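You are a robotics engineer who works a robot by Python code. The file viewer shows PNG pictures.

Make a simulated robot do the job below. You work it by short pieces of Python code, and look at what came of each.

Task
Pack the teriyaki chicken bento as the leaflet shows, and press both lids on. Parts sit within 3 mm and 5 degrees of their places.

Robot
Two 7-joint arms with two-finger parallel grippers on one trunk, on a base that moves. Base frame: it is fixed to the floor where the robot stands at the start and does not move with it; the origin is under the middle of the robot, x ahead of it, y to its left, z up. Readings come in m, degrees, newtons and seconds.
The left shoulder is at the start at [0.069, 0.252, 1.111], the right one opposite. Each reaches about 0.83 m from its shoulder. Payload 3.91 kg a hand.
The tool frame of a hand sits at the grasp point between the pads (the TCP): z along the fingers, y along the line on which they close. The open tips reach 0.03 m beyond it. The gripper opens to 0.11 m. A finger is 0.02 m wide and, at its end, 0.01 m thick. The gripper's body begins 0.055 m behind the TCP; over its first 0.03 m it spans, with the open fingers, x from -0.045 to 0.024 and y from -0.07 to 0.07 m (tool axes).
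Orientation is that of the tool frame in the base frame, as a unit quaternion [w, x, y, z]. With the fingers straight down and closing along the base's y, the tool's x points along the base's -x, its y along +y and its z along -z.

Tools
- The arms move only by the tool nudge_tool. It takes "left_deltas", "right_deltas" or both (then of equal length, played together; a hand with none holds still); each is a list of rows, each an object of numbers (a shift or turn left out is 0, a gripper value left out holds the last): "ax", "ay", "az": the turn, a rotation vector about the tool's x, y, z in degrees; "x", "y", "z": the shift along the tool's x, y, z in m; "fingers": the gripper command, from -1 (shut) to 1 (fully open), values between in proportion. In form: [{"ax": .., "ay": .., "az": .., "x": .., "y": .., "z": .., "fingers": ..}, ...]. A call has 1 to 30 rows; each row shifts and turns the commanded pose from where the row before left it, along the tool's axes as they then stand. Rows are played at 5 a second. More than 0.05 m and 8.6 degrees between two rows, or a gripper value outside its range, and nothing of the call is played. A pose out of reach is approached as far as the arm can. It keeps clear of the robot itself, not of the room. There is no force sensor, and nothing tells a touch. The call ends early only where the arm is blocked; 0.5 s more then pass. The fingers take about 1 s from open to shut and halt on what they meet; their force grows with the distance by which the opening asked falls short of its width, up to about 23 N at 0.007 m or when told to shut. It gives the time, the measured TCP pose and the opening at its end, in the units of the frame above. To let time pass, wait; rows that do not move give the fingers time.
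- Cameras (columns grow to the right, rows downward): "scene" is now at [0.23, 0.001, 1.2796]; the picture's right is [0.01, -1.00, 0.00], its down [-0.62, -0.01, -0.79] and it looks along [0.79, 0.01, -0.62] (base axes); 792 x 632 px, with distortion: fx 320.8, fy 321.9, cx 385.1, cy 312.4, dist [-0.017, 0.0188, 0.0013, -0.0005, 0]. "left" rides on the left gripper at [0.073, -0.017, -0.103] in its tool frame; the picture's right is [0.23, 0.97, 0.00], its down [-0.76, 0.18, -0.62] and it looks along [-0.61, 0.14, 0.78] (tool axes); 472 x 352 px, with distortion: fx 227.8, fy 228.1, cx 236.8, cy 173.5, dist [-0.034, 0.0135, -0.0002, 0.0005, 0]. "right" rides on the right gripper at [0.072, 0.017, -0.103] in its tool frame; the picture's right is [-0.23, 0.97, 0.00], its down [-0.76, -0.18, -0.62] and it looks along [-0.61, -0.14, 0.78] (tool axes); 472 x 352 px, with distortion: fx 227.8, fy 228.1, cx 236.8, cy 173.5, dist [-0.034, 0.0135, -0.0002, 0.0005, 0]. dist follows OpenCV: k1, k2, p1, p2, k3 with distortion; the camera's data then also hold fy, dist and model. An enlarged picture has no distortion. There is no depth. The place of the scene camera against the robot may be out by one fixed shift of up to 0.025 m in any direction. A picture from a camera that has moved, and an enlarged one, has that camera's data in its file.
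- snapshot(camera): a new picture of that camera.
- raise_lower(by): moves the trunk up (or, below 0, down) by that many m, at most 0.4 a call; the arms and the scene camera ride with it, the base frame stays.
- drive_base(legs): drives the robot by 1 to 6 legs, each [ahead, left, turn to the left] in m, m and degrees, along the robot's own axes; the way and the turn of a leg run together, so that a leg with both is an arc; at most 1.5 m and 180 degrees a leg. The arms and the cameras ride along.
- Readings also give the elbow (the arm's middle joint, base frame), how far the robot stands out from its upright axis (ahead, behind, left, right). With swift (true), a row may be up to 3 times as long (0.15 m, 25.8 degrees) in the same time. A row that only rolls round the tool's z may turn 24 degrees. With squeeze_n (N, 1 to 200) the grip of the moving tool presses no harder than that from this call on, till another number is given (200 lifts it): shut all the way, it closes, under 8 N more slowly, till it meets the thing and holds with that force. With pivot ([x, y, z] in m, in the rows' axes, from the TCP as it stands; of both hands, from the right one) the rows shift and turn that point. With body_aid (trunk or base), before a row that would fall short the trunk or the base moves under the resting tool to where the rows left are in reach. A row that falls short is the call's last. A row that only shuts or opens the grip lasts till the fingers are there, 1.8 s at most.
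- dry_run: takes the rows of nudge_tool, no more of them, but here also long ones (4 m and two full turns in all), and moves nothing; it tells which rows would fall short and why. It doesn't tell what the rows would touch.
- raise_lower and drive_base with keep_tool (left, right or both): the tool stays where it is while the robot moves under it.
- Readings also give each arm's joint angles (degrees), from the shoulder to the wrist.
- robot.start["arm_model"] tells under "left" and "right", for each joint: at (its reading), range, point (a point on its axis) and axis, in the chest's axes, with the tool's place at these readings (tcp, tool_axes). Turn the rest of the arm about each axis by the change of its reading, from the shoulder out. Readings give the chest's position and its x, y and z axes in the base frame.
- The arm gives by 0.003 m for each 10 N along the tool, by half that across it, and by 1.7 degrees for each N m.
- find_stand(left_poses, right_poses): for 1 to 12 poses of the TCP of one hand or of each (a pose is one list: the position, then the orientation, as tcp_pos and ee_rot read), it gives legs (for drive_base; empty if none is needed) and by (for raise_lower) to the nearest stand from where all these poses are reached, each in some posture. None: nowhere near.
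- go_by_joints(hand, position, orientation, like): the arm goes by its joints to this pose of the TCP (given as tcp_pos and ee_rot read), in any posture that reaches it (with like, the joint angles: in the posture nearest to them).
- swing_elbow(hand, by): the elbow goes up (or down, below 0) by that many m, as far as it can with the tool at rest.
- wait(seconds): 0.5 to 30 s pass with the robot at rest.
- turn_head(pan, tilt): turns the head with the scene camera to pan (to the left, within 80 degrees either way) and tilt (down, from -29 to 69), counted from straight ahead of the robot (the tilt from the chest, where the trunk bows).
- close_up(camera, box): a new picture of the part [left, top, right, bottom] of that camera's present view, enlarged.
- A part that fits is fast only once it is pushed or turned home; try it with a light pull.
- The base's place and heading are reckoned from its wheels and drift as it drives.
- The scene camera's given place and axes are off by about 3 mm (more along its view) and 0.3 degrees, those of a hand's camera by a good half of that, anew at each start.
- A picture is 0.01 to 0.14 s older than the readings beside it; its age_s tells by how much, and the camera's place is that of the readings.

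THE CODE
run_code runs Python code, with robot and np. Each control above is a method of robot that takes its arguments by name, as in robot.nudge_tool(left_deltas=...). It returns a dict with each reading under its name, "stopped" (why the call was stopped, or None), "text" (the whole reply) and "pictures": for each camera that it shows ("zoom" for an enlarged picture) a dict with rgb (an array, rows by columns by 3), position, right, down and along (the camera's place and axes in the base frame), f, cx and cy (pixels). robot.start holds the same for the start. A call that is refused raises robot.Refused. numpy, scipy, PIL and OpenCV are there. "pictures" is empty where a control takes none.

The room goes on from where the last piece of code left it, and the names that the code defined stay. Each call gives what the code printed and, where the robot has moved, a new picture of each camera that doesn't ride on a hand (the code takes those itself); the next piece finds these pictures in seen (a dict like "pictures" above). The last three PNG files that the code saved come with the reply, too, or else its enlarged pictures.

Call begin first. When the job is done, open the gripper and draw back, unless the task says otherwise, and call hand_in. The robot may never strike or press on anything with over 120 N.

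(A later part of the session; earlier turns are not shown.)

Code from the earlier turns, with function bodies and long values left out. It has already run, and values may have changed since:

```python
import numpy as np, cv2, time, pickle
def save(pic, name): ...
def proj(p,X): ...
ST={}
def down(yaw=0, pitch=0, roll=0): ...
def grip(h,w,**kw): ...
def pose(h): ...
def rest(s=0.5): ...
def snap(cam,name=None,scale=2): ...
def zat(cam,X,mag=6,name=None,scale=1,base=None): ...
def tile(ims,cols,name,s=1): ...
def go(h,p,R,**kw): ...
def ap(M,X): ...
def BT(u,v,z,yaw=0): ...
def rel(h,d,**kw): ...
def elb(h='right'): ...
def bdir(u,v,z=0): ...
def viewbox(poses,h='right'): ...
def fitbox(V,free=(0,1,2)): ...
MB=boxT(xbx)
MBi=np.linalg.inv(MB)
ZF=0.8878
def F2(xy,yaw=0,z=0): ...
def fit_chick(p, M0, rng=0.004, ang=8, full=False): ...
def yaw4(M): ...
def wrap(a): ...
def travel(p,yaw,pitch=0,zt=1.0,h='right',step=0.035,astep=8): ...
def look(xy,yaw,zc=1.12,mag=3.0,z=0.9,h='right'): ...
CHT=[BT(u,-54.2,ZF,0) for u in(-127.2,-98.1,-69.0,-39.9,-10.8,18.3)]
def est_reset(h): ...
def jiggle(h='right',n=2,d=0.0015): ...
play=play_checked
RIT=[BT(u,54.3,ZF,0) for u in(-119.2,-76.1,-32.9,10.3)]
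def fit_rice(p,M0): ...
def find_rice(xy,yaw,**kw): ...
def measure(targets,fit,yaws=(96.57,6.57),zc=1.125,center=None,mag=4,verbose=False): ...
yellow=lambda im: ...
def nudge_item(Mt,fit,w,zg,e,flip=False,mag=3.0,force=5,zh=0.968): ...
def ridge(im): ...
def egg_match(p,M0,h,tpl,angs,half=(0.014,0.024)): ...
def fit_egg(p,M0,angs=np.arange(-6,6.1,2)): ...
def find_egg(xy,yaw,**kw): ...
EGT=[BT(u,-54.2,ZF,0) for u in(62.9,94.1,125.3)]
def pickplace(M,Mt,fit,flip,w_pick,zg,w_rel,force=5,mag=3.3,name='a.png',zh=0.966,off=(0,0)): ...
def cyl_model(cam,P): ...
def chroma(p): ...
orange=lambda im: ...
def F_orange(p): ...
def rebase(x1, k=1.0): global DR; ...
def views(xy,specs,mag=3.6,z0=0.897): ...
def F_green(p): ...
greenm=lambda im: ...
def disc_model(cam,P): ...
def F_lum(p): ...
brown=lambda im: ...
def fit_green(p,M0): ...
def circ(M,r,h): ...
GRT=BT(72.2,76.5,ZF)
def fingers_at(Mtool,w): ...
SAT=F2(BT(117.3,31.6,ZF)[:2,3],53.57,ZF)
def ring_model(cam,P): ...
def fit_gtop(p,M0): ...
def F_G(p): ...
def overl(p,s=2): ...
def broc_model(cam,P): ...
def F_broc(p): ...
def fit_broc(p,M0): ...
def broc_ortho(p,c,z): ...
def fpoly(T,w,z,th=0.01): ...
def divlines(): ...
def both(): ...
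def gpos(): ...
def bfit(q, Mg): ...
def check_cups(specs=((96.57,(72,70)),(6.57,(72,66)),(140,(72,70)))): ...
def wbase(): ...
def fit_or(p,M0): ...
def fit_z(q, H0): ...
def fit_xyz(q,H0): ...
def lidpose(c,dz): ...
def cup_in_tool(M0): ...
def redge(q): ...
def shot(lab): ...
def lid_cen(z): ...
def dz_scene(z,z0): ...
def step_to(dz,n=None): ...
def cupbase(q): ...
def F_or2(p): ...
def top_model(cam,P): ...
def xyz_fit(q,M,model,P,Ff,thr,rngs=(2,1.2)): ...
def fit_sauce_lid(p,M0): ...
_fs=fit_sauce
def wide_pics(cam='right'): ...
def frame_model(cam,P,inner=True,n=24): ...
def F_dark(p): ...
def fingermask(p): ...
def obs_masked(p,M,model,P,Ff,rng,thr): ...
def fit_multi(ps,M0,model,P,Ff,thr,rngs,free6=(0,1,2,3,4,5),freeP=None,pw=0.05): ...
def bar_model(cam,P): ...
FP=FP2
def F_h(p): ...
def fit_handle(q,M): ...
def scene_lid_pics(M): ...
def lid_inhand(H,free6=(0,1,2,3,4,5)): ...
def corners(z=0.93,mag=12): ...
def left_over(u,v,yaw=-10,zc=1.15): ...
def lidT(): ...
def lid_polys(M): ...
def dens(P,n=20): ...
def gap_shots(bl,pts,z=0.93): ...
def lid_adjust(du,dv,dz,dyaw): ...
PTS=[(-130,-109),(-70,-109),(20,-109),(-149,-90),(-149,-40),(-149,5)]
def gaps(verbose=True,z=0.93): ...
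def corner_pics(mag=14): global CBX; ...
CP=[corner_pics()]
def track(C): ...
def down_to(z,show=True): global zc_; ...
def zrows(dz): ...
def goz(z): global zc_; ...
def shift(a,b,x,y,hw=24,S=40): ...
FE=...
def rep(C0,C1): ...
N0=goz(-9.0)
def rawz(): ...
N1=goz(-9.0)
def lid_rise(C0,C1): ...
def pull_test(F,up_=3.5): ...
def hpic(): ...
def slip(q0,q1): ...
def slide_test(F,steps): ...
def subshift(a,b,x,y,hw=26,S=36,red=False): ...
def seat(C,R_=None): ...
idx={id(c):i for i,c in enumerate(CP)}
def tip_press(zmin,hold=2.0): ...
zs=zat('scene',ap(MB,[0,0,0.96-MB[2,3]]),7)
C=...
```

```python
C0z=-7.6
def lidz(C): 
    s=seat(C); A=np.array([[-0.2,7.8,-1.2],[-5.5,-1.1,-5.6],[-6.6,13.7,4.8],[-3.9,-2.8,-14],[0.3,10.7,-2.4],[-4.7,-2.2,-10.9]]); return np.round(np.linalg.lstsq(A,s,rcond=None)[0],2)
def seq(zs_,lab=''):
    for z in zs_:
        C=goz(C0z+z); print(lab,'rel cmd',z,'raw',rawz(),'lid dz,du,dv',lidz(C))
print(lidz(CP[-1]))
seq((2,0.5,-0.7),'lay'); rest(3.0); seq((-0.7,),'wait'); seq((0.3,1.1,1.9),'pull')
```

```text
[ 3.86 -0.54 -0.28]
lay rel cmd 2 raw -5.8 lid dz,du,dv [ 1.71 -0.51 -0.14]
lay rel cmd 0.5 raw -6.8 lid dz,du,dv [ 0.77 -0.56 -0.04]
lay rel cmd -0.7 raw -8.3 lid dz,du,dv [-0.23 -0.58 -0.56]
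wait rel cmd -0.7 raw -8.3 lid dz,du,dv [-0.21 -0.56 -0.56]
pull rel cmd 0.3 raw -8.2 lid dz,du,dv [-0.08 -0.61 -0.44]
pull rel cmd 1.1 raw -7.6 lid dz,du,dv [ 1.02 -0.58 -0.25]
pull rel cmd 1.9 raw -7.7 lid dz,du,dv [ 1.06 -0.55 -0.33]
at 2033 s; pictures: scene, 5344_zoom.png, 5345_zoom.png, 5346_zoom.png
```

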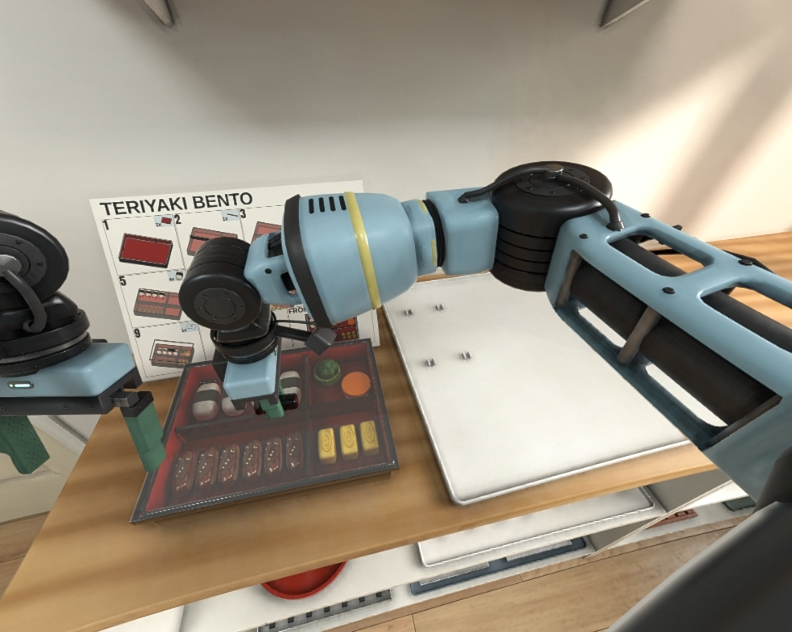

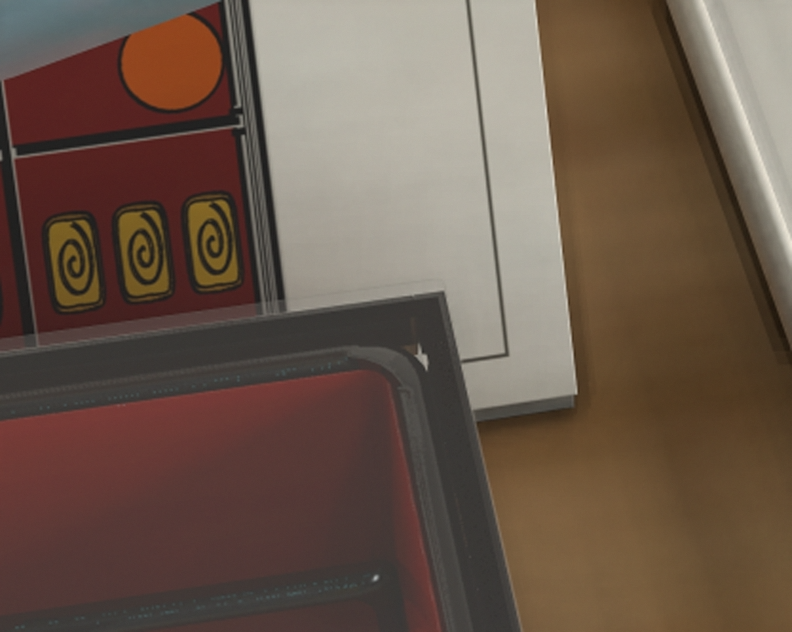

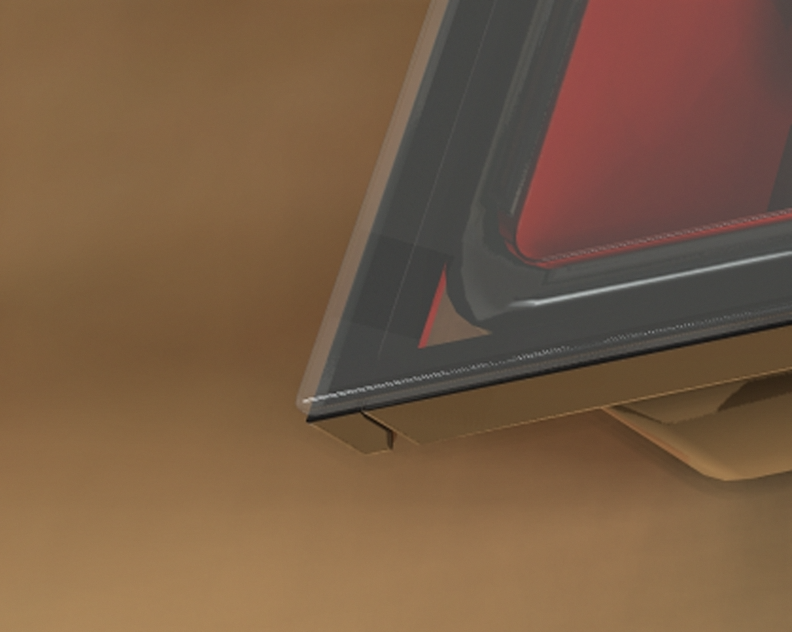

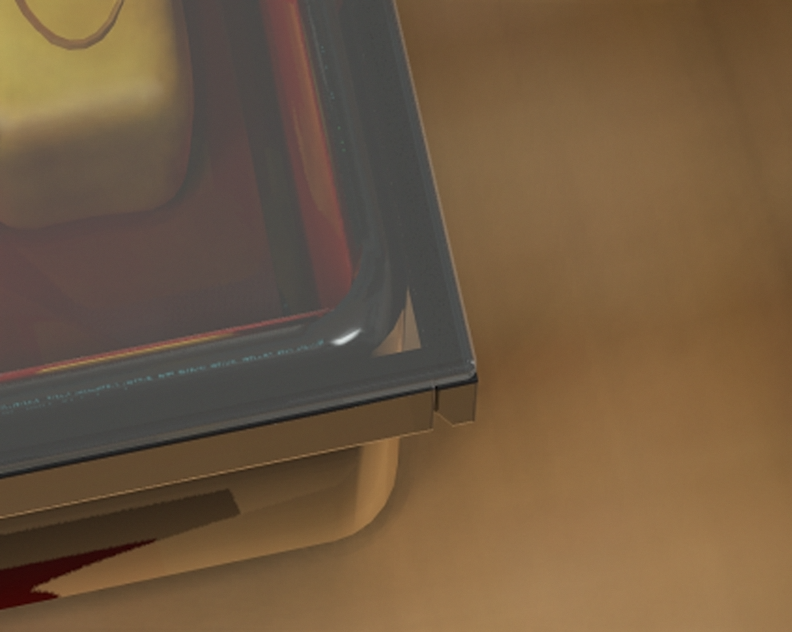

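```python
for k in range(5):
    e=lidz(corner_pics()); print(e)
    if abs(e[1])<0.3 and abs(e[2])<0.3: break
    d=pose('right')[1].T@bdir(-np.sign(e[1])*0.4*(abs(e[1])>=0.3),-np.sign(e[2])*0.4*(abs(e[2])>=0.3)); play('right',[dict(x=d[0],y=d[1])]); rest(0.6)
def press_and_test(depth):
    seq([z for z in (-1.5,-4,-7,-10,-13) if z>-depth]+[-depth],'press'); rest(1.5); seq((-depth,-2,-0.5),'ease'); seq((0.4,1.2,2.0),'pull'); r=lidz(CP[-1])[0]
    seq((-0.5,),'back'); return r<0.35
ok=press_and_test(6); print('held after 20 N:',ok)
```

```text
[ 1.06 -0.55 -0.32]
[ 1.02 -0.6  -0.3 ]
[ 1.16  0.48 -0.23]
[ 1.27 -0.57 -0.01]
[ 1.41  0.49 -0.01]
press rel cmd -1.5 raw -7.9 lid dz,du,dv [-0.23 -0.17  0.6 ]
press rel cmd -4 raw -7.9 lid dz,du,dv [-0.25 -0.19  0.57]
press rel cmd -6 raw -7.9 lid dz,du,dv [-0.29 -0.22  0.58]
ease rel cmd -6 raw -7.9 lid dz,du,dv [-0.3  -0.2   0.57]
ease rel cmd -2 raw -7.9 lid dz,du,dv [-0.26 -0.27  0.1 ]
ease rel cmd -0.5 raw -7.9 lid dz,du,dv [-0.28 -0.25  0.13]
pull rel cmd 0.4 raw -7.7 lid dz,du,dv [-0.02 -0.26  0.31]
pull rel cmd 1.2 raw -5.5 lid dz,du,dv [ 1.14 -0.29  0.4 ]
pull rel cmd 2.0 raw -5.6 lid dz,du,dv [ 1.11 -0.27  0.4 ]
back rel cmd -0.5 raw -9.6 lid dz,du,dv [-0.2  -0.31  0.52]
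held after 20 N: False
at 2052 s; pictures: scene, 5451_zoom.png, 5452_zoom.png, 5453_zoom.png
```

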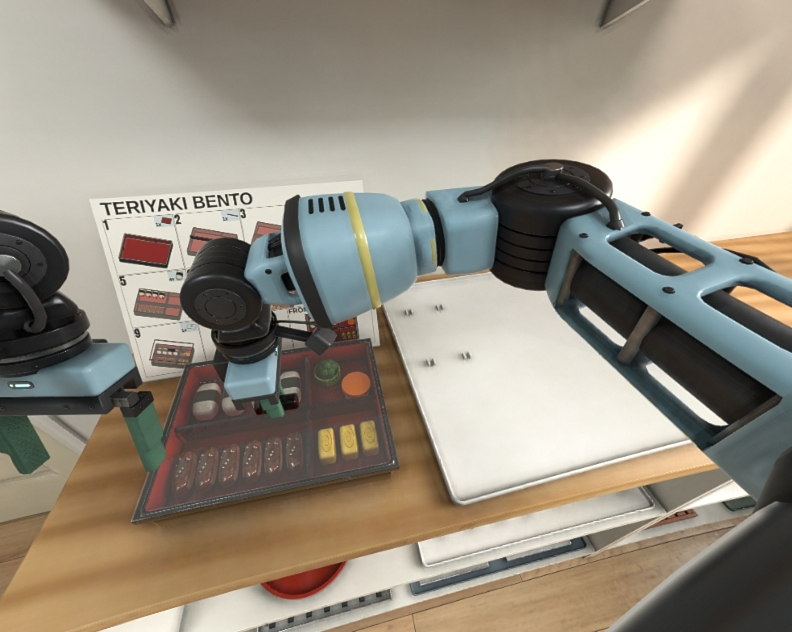

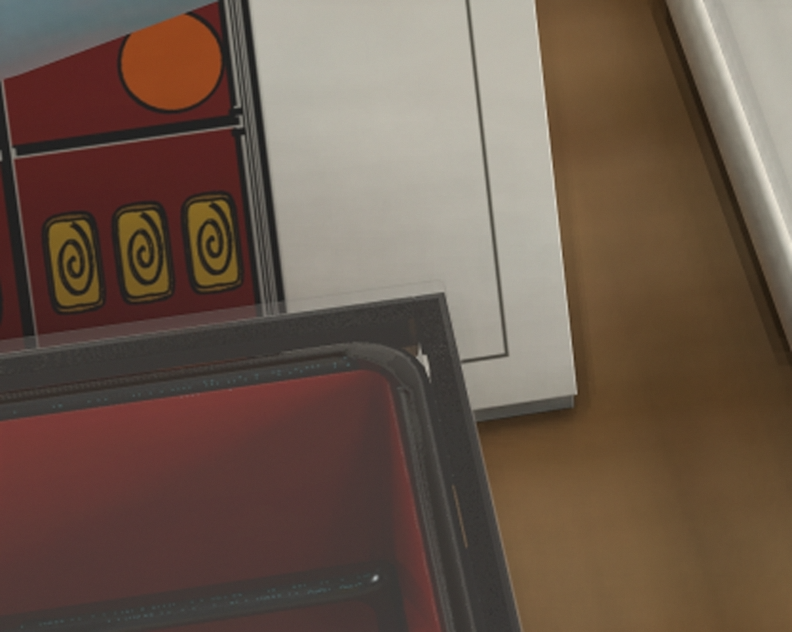

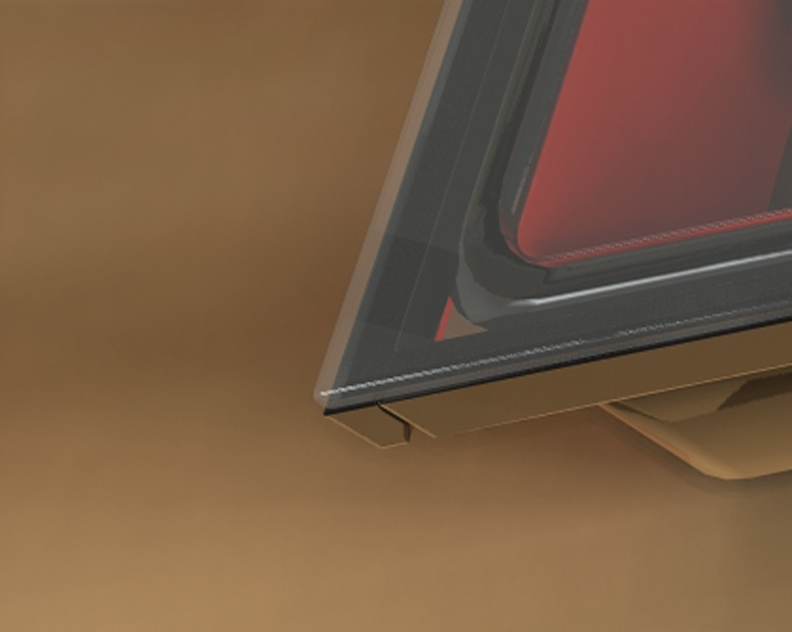

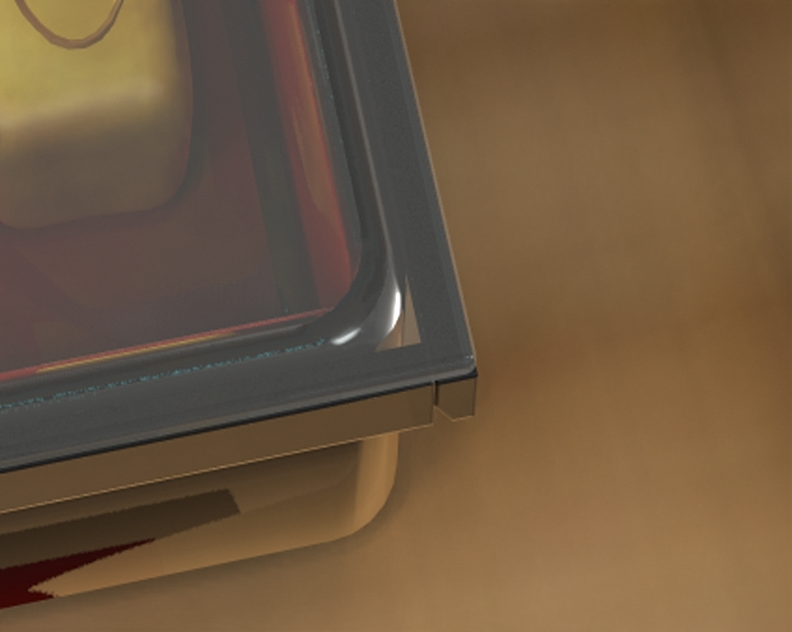

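```python
for depth in (10,13):
    ok=press_and_test(depth); print('held after',round(depth*3.33),'N:',ok)
    if ok: break
save(CP[-1][2]['rgb'][::2,::2],'a.png')
```

```text
press rel cmd -1.5 raw -9.7 lid dz,du,dv [-0.23 -0.33  0.53]
press rel cmd -4 raw -9.7 lid dz,du,dv [-0.21 -0.32  0.53]
press rel cmd -7 raw -9.7 lid dz,du,dv [-0.28 -0.34  0.57]
press rel cmd -10 raw -9.7 lid dz,du,dv [-0.32 -0.36  0.56]
ease rel cmd -10 raw -9.7 lid dz,du,dv [-0.3  -0.35  0.56]
ease rel cmd -2 raw -9.5 lid dz,du,dv [-0.07 -0.01  0.07]
ease rel cmd -0.5 raw -9.5 lid dz,du,dv [-0.    0.05  0.02]
pull rel cmd 0.4 raw -9.5 lid dz,du,dv [0.   0.05 0.02]
pull rel cmd 1.2 raw -9.5 lid dz,du,dv [-0.05  0.05  0.06]
pull rel cmd 2.0 raw -9.5 lid dz,du,dv [-0.07  0.02  0.04]
back rel cmd -0.5 raw -9.5 lid dz,du,dv [-0.01  0.01  0.03]
held after 33 N: True
at 2070 s; pictures: scene, a.png
```

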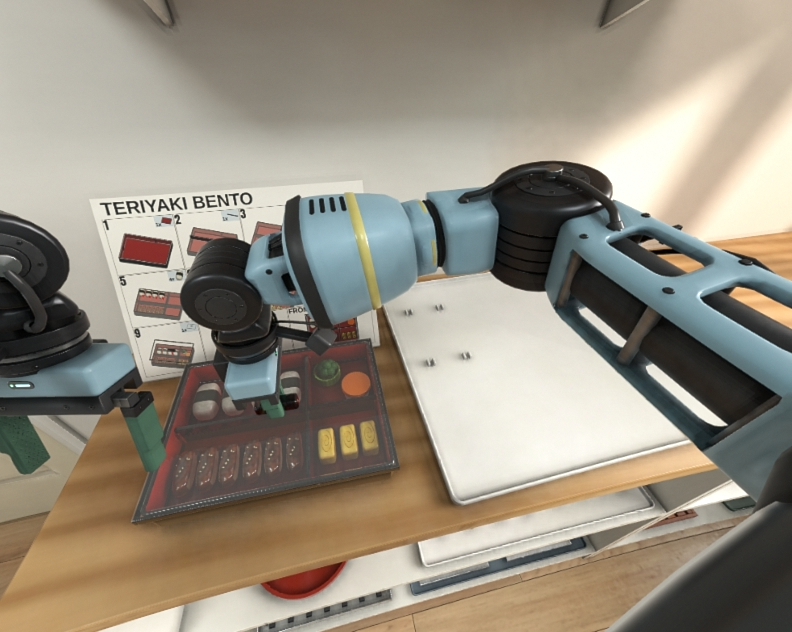

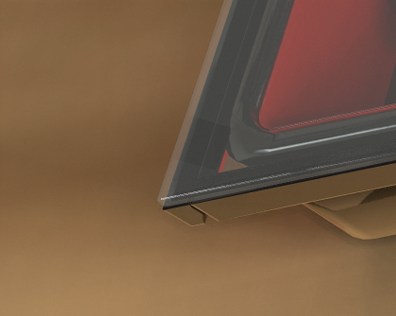

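```python
grip('right',0.032); rest(0.6); print('released',lidz(corner_pics()))
zrows(12); zrows(20); rest(); est_reset('right'); print('hand up',lidz(corner_pics()))
rel('right',[0,0,0.04],step=0.012,quiet=True); grip('right',0.10); rest(3.0); print('later',lidz(corner_pics())); x=gaps()
tile(gap_shots(snap('left'),PTS),3,'a.png',0.8)
```

```text
released [-0.02  0.05  0.04]
hand up [-0.04  0.03  0.02]
later [ 0.04  0.01 -0.02]
gaps [0.6  0.55 0.5  0.5  0.4  0.45] lid off du,dv,dyaw [0.93 0.87 0.02] z 0.9922
cam [-151.4 -109.  1150.8]
at 2081 s; pictures: scene, a.png
```

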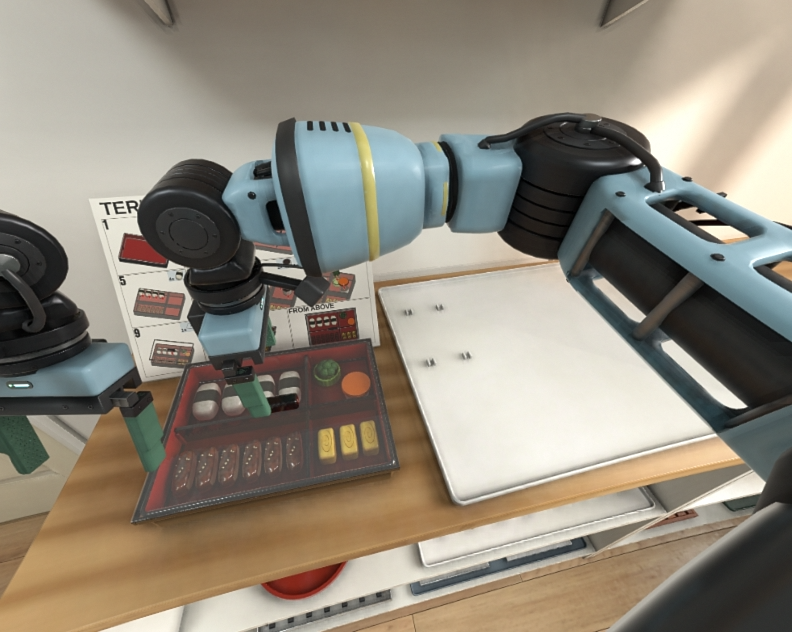

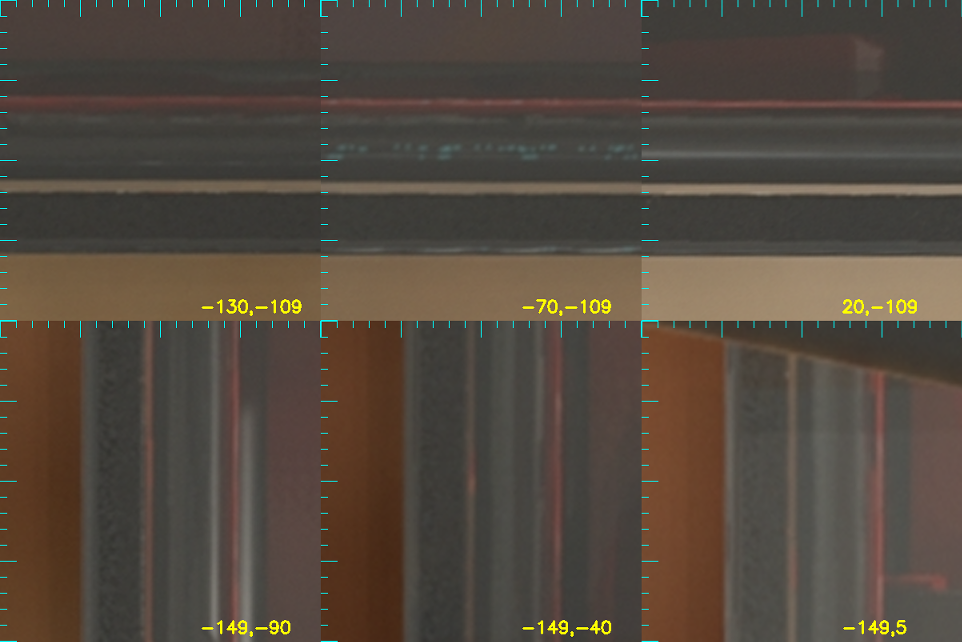

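```python
r=go('left',[0.36,0.53,1.06],down(40),quiet=True)
VB=viewbox([(70,20,1.05,10),(80,10,1.05,60),(20,0,1.06,90),(-30,10,1.06,10),(-30,-20,1.06,-40)])
x1=fitbox(VB); rebase(x1,1.0)
fit_sauce=fit_sauce_lid
EC=check_cups(((96.57,(95,52)),(6.57,(95,50)))); fit_sauce=_fs
print('egg'); Ee,pe=measure(EGT,fit_egg,yaws=(96.57,6.57),zc=1.135)
print('rice'); Er,pr=measure(RIT[2:],fit_rice,yaws=(6.57,),zc=1.135); Er0,pr=measure(RIT[:2],fit_rice,yaws=(6.57,),zc=1.135,center=BT(-60,50,0.9,0)[:3,3])
print('chick'); Ec1,pc=measure(CHT[:3],fit_chick,yaws=(6.57,),zc=1.135); Ec2,pc2=measure(CHT[3:],fit_chick,yaws=(6.57,),zc=1.135)
```

```text
box [0.5875 0.2693 6.5011 0.1454 0.1052 0.927  0.1423 0.1018 0.8876 0.888 ] 185 0.25 shift uv [0.63 0.09] -0.069
Traceback (most recent call last):
  File "code208", line 5, in <module>
    EC=check_cups(((96.57,(95,52)),(6.57,(95,50)))); fit_sauce=_fs
  File "code157", line 15, in check_cups
    wide=[zoom('right',[0,0,236,176]),zoom('right',[236,0,472,176])]; wa,n=align_hand(wide)
                                                                           ~~~~~~~~~~^^^^^^
  File "code32", line 46, in box_res
    return np.concatenate([((proj(p,ap(M,E[k][0][0][idx]))-pts)*nn).sum(1)/pm for p,k,idx,pts,nn,pm in obs])
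           ~~~~~~~~~~~~~~^^^^^^^^^^^^^^^^^^^^^^^^^^^^^^^^^^^^^^^^^^^^^^^^^^^^^^^^^^^^^^^^^^^^^^^^^^^^^^^^^^^
ValueError: need at least one array to concatenate
at 2102 s; pictures: scene, 5613_zoom.png, 5623_zoom.png, 5624_zoom.png
```

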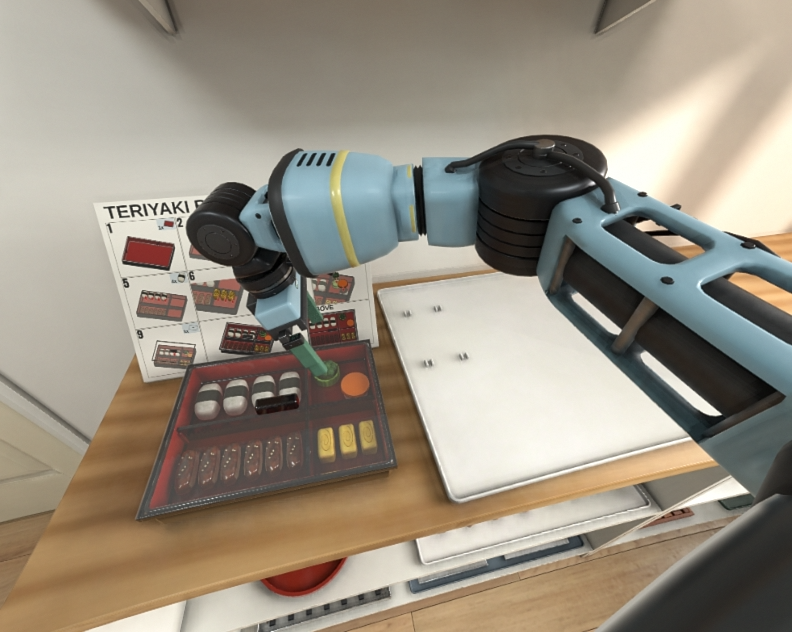

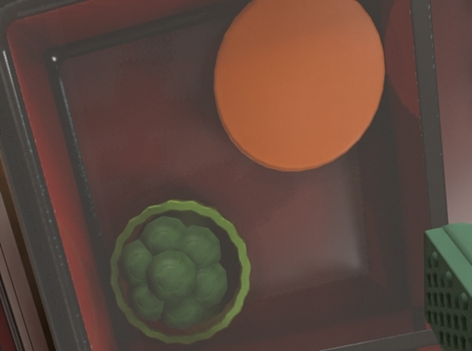

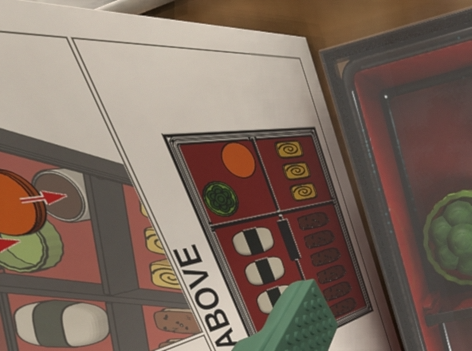

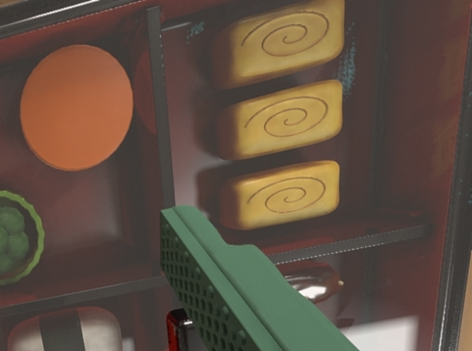

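```python
fit_sauce=_fs
def dehaze(p):
    q=dict(p); im=p['rgb'].astype(float); m=np.percentile(im.min(2)[im.max(2)>0],12)
    q['rgb']=np.clip((im-m*0.85)*1.5,0,255).astype(np.uint8); q.pop('F',None); return q
VBf=[p for v in VB for p in (v if isinstance(v,(list,tuple)) else [v])]; print(len(VBf),type(VB[0]))
MLt=F2(MB[:2,3],96.57,0.9205)
Mq,_,r,n=fit_multi(VBf,MLt,lambda c,P:frame_model(c,P,inner=False),FP,F_dark,0.02,(3,2,1.2),free6=(0,1,5),freeP=()); print('lid frame',np.round(ap(MBi,Mq[:3,3])*1000,2),round(yaw4(Mq),2),r,n)
def meas2(items,center,yaw,zc=1.13):
    look(center[:2],yaw,zc); jiggle(n=2); b=snap('right'); out=[]; ims=[]
    for nm,t,fit in items:
        p=dehaze(zat('right',t[:3,3]+[0,0,.015],4,base=b)); M,r,n=fit(p,t); e=np.r_[(ap(MBi,M[:3,3])-ap(MBi,t[:3,3]))[:2]*1000,wrap(yaw4(M)-yaw4(t))]
        out.append(f'{nm} {np.round(e,1)} r{r:.2f}'); ims.append(p)
    print(round(yaw),' | '.join(out)); return ims
BRn=F2(GRT[:2,3],36.57,ZF+0.0025)
cups=[('sauce',SAT,fit_sauce_lid),('green',GRT,fit_gtop),('broc',BRn,lambda p,t:bfit(p,t))]
ims=[]
for yaw in (96.57,6.57): ims+=meas2(cups,BT(95,52,0.9,0)[:3,3],yaw)[1:2]
for yaw in (6.57,96.57): ims+=meas2([(f'egg{i}',t,fit_egg) for i,t in enumerate(EGT)],EGT[1][:3,3],yaw)[1:2]
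ims+=meas2([(f'ch{i+3}',t,fit_chick) for i,t in enumerate(CHT[3:])],CHT[4][:3,3],6.57)[1:2]
meas2([(f'ch{i}',t,fit_chick) for i,t in enumerate(CHT[:3])],CHT[1][:3,3],6.57)
meas2([(f'rice{i}',t,fit_rice) for i,t in enumerate(RIT[:2])],BT(-60,50,0.9,0)[:3,3],6.57)
ims+=meas2([(f'rice{i+2}',t,fit_rice) for i,t in enumerate(RIT[2:])],BT(-10,54,0.9,0)[:3,3],6.57)[1:2]
tile(ims,3,'a.png',1)
```

```text
20 <class 'list'>
lid frame [  0.03  -0.94 920.5 ] 96.46 0.5999399467243334 406
97 sauce [-0.8 -0.4  0. ] r0.30 | green [-1.5 -0.8 -0. ] r0.25 | broc [-0.3  0.4  1.4] r0.42
7 sauce [-0.9 -0.2 -0. ] r0.36 | green [-1.5 -0.4 -0. ] r0.28 | broc [-0.3  0.7  1.5] r0.38
7 egg0 [-0.5  0.1 -0.5] r0.09 | egg1 [-0.3  0.   0. ] r0.07 | egg2 [-1.5  0.4 -1. ] r0.13
97 egg0 [-0.8  0.  -0.5] r0.09 | egg1 [-0.5  0.   0. ] r0.08 | egg2 [-1.8  0.4 -0.5] r0.12
7 ch3 [-0.5 -0.8 -0.1] r0.11 | ch4 [-1.4 -0.7  0. ] r0.09 | ch5 [-1.7  0.2 -0.2] r0.07
7 ch0 [ 0.  -0.1 -0.4] r0.13 | ch1 [-0.3 -0.5 -0.3] r0.12 | ch2 [-0.8 -0.7 -0.5] r0.10
7 rice0 [ 0.6 -1.1  0.1] r0.07 | rice1 [-1.  -1.   0.3] r0.07
7 rice2 [-0.5 -0.4  0.2] r0.07 | rice3 [-0.8 -0.5  0.3] r0.09
at 2136 s; pictures: scene, a.png
```

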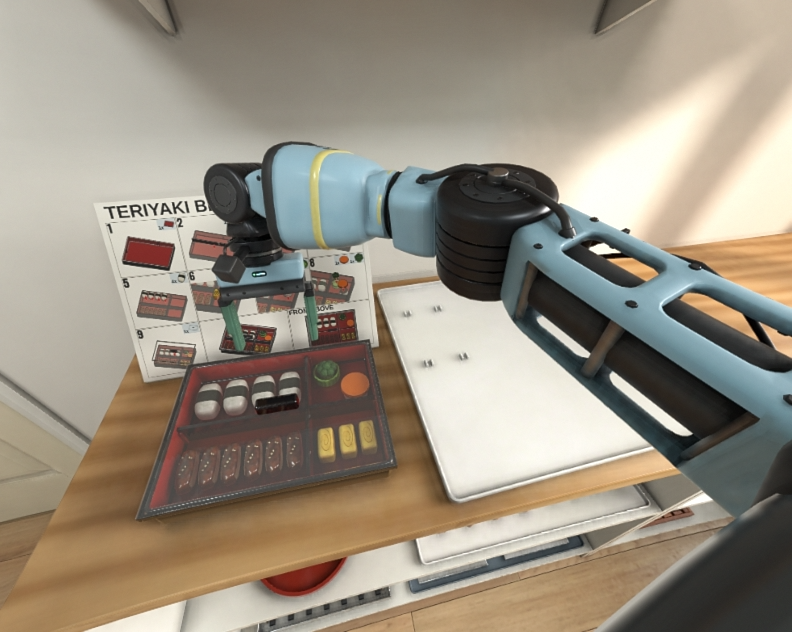

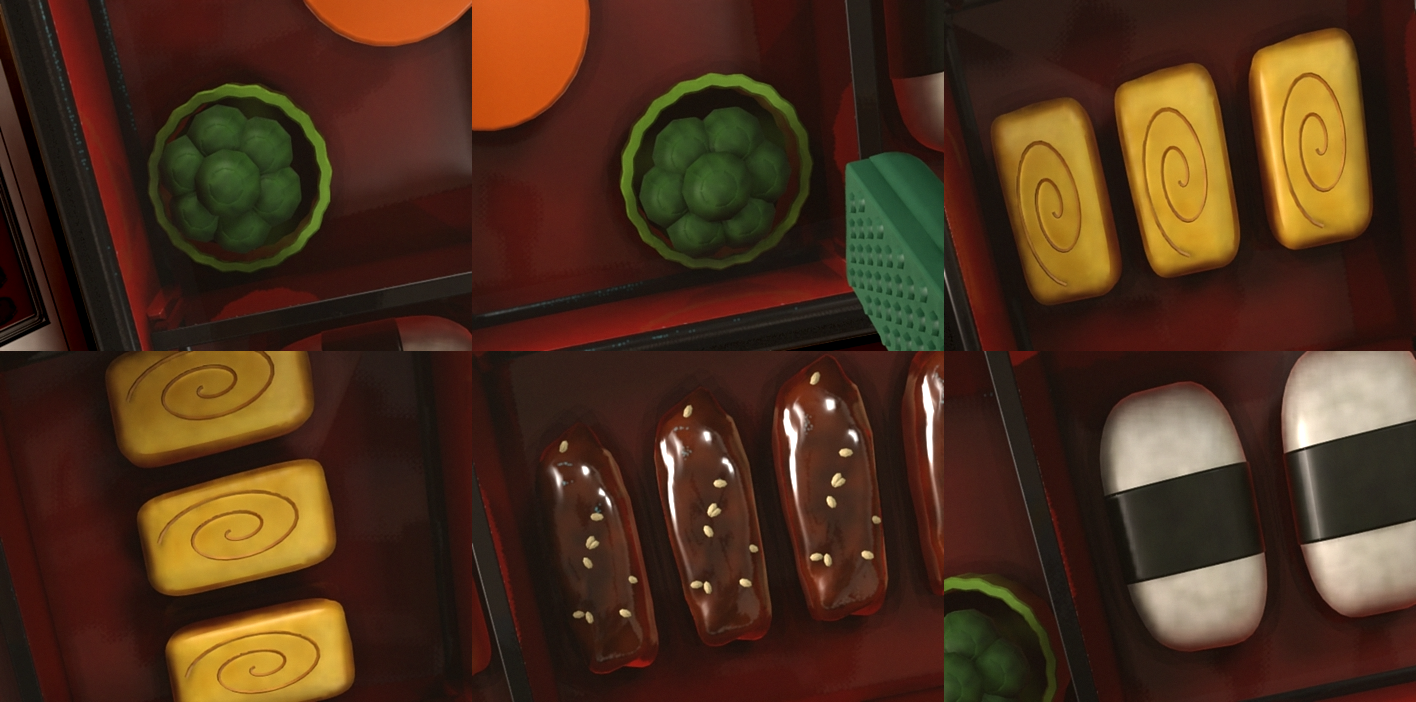

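```python
travel([0.56,-0.12,1.08],15,zt=1.06); grip('right',0.11); rest(2.0); elb()
print('lid seat',lidz(corner_pics()),'left',pose('left')[0],ST['left_opening'],ST['right_opening'])
z=zat('scene',ap(MB,[0,0.02,0.94-MB[2,3]]),2.4,'a.png')
```

```text
elbow [ 0.422 -0.392  1.218] shelf gap 0.375 [127.7, 86.0, -96.0, 133.3, 100.0, -98.0, 53.0]
lid seat [-2.88  0.43 -0.39] left [0.3596 0.5302 1.0591] 0.1099 0.11
at 2142 s; pictures: scene, a.png
```

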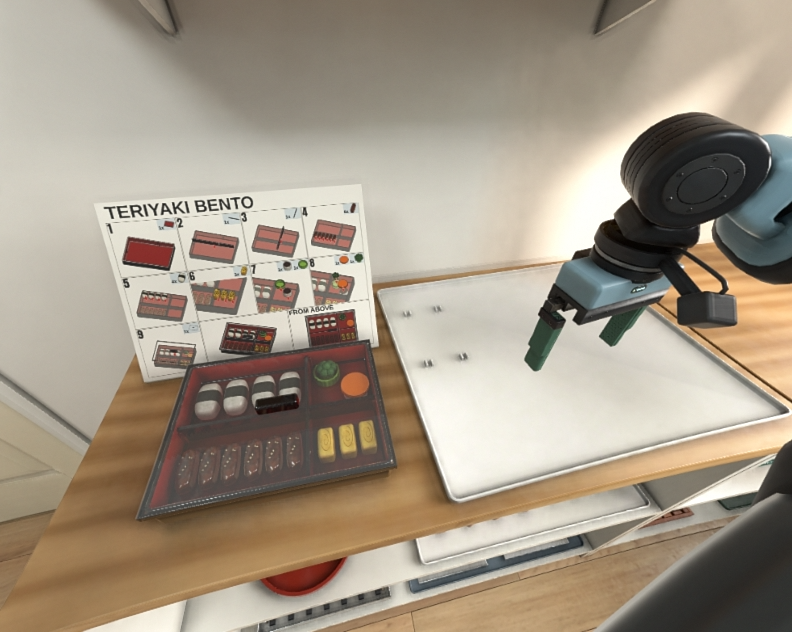

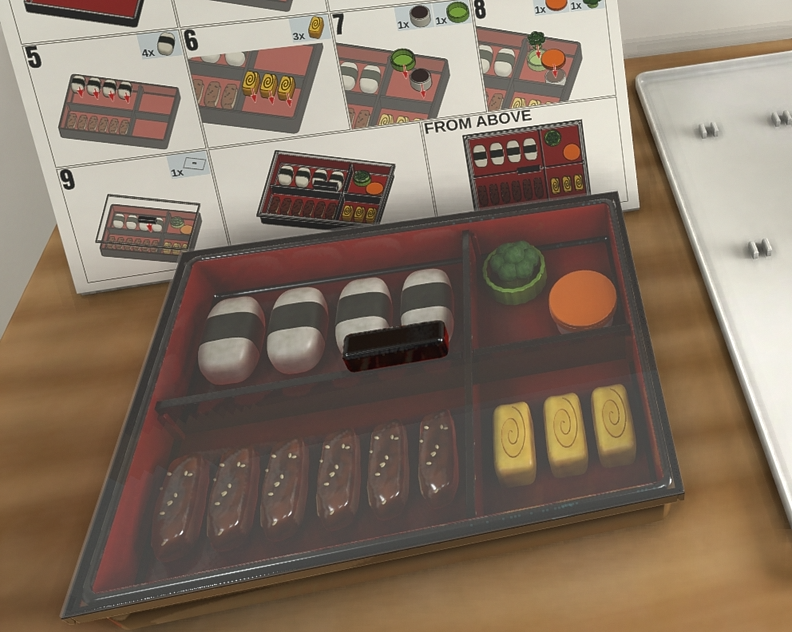

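```python
bl=left_over(-152,-110,-5); x=gaps(); ims=gap_shots(snap('left'),PTS)
r=go('left',[0.35,0.54,1.07],down(45),quiet=True); rest(1.0)
b=snap('scene'); CBX=[]
for sx,sy in ((-1,1),(1,1),(-1,-1),(1,-1)):
    u=proj(b,ap(MB,[sx*0.150,sy*0.110,0.927-MB[2,3]])); w,h=792/14/2,632/14/2; CBX.append([u[0]-w,u[1]-h,u[0]+w,u[1]+h])
C=corner_pics(); print('seat with re-aimed crops',lidz(C))
tile(ims,3,'a.png',0.7); tile([N0[1],N0[2],N0[3],C[1],C[2],C[3]],3,'b.png',0.6)
```

```text
gaps [0.6  0.55 0.5  0.4  0.35 0.45] lid off du,dv,dyaw [0.97 0.89 0.04] z 1.0349
cam [-152.4 -109.8 1149.6]
seat with re-aimed crops [-1.16 -0.16  0.85]
at 2150 s; pictures: scene, a.png, b.png
```

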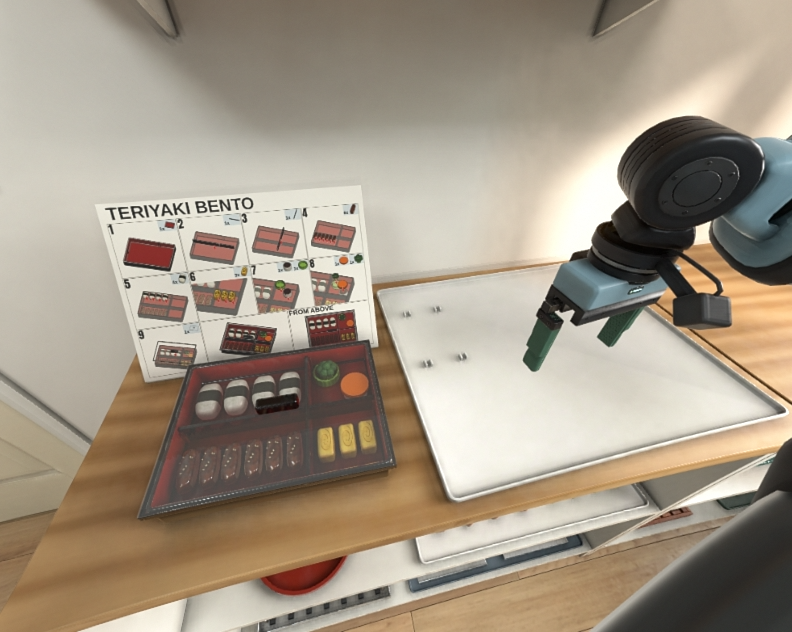

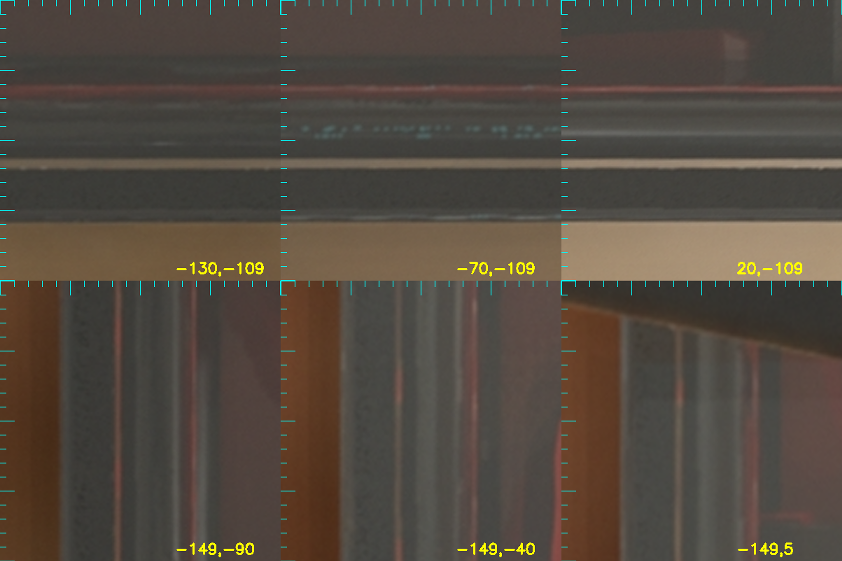

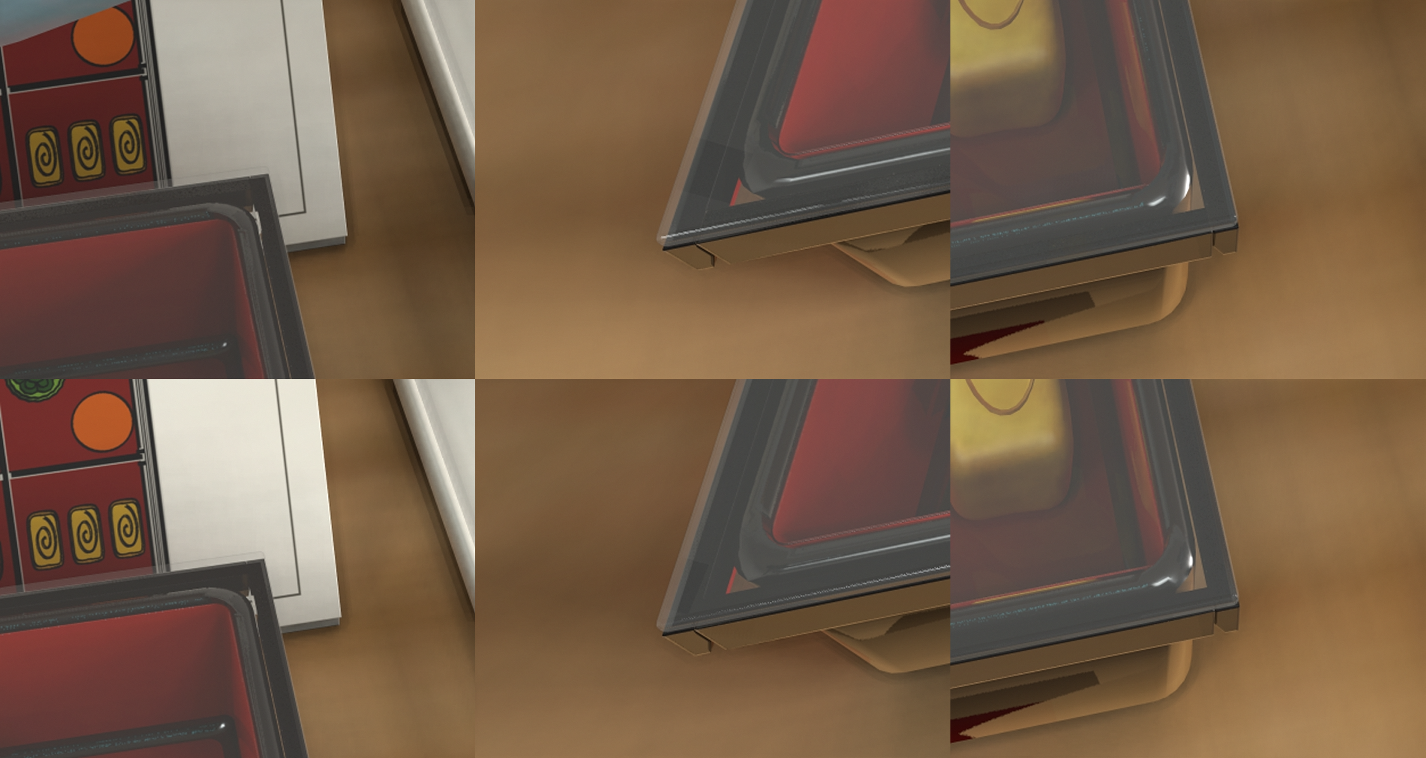

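Request:
hand_in()

```text
Handed in.
```

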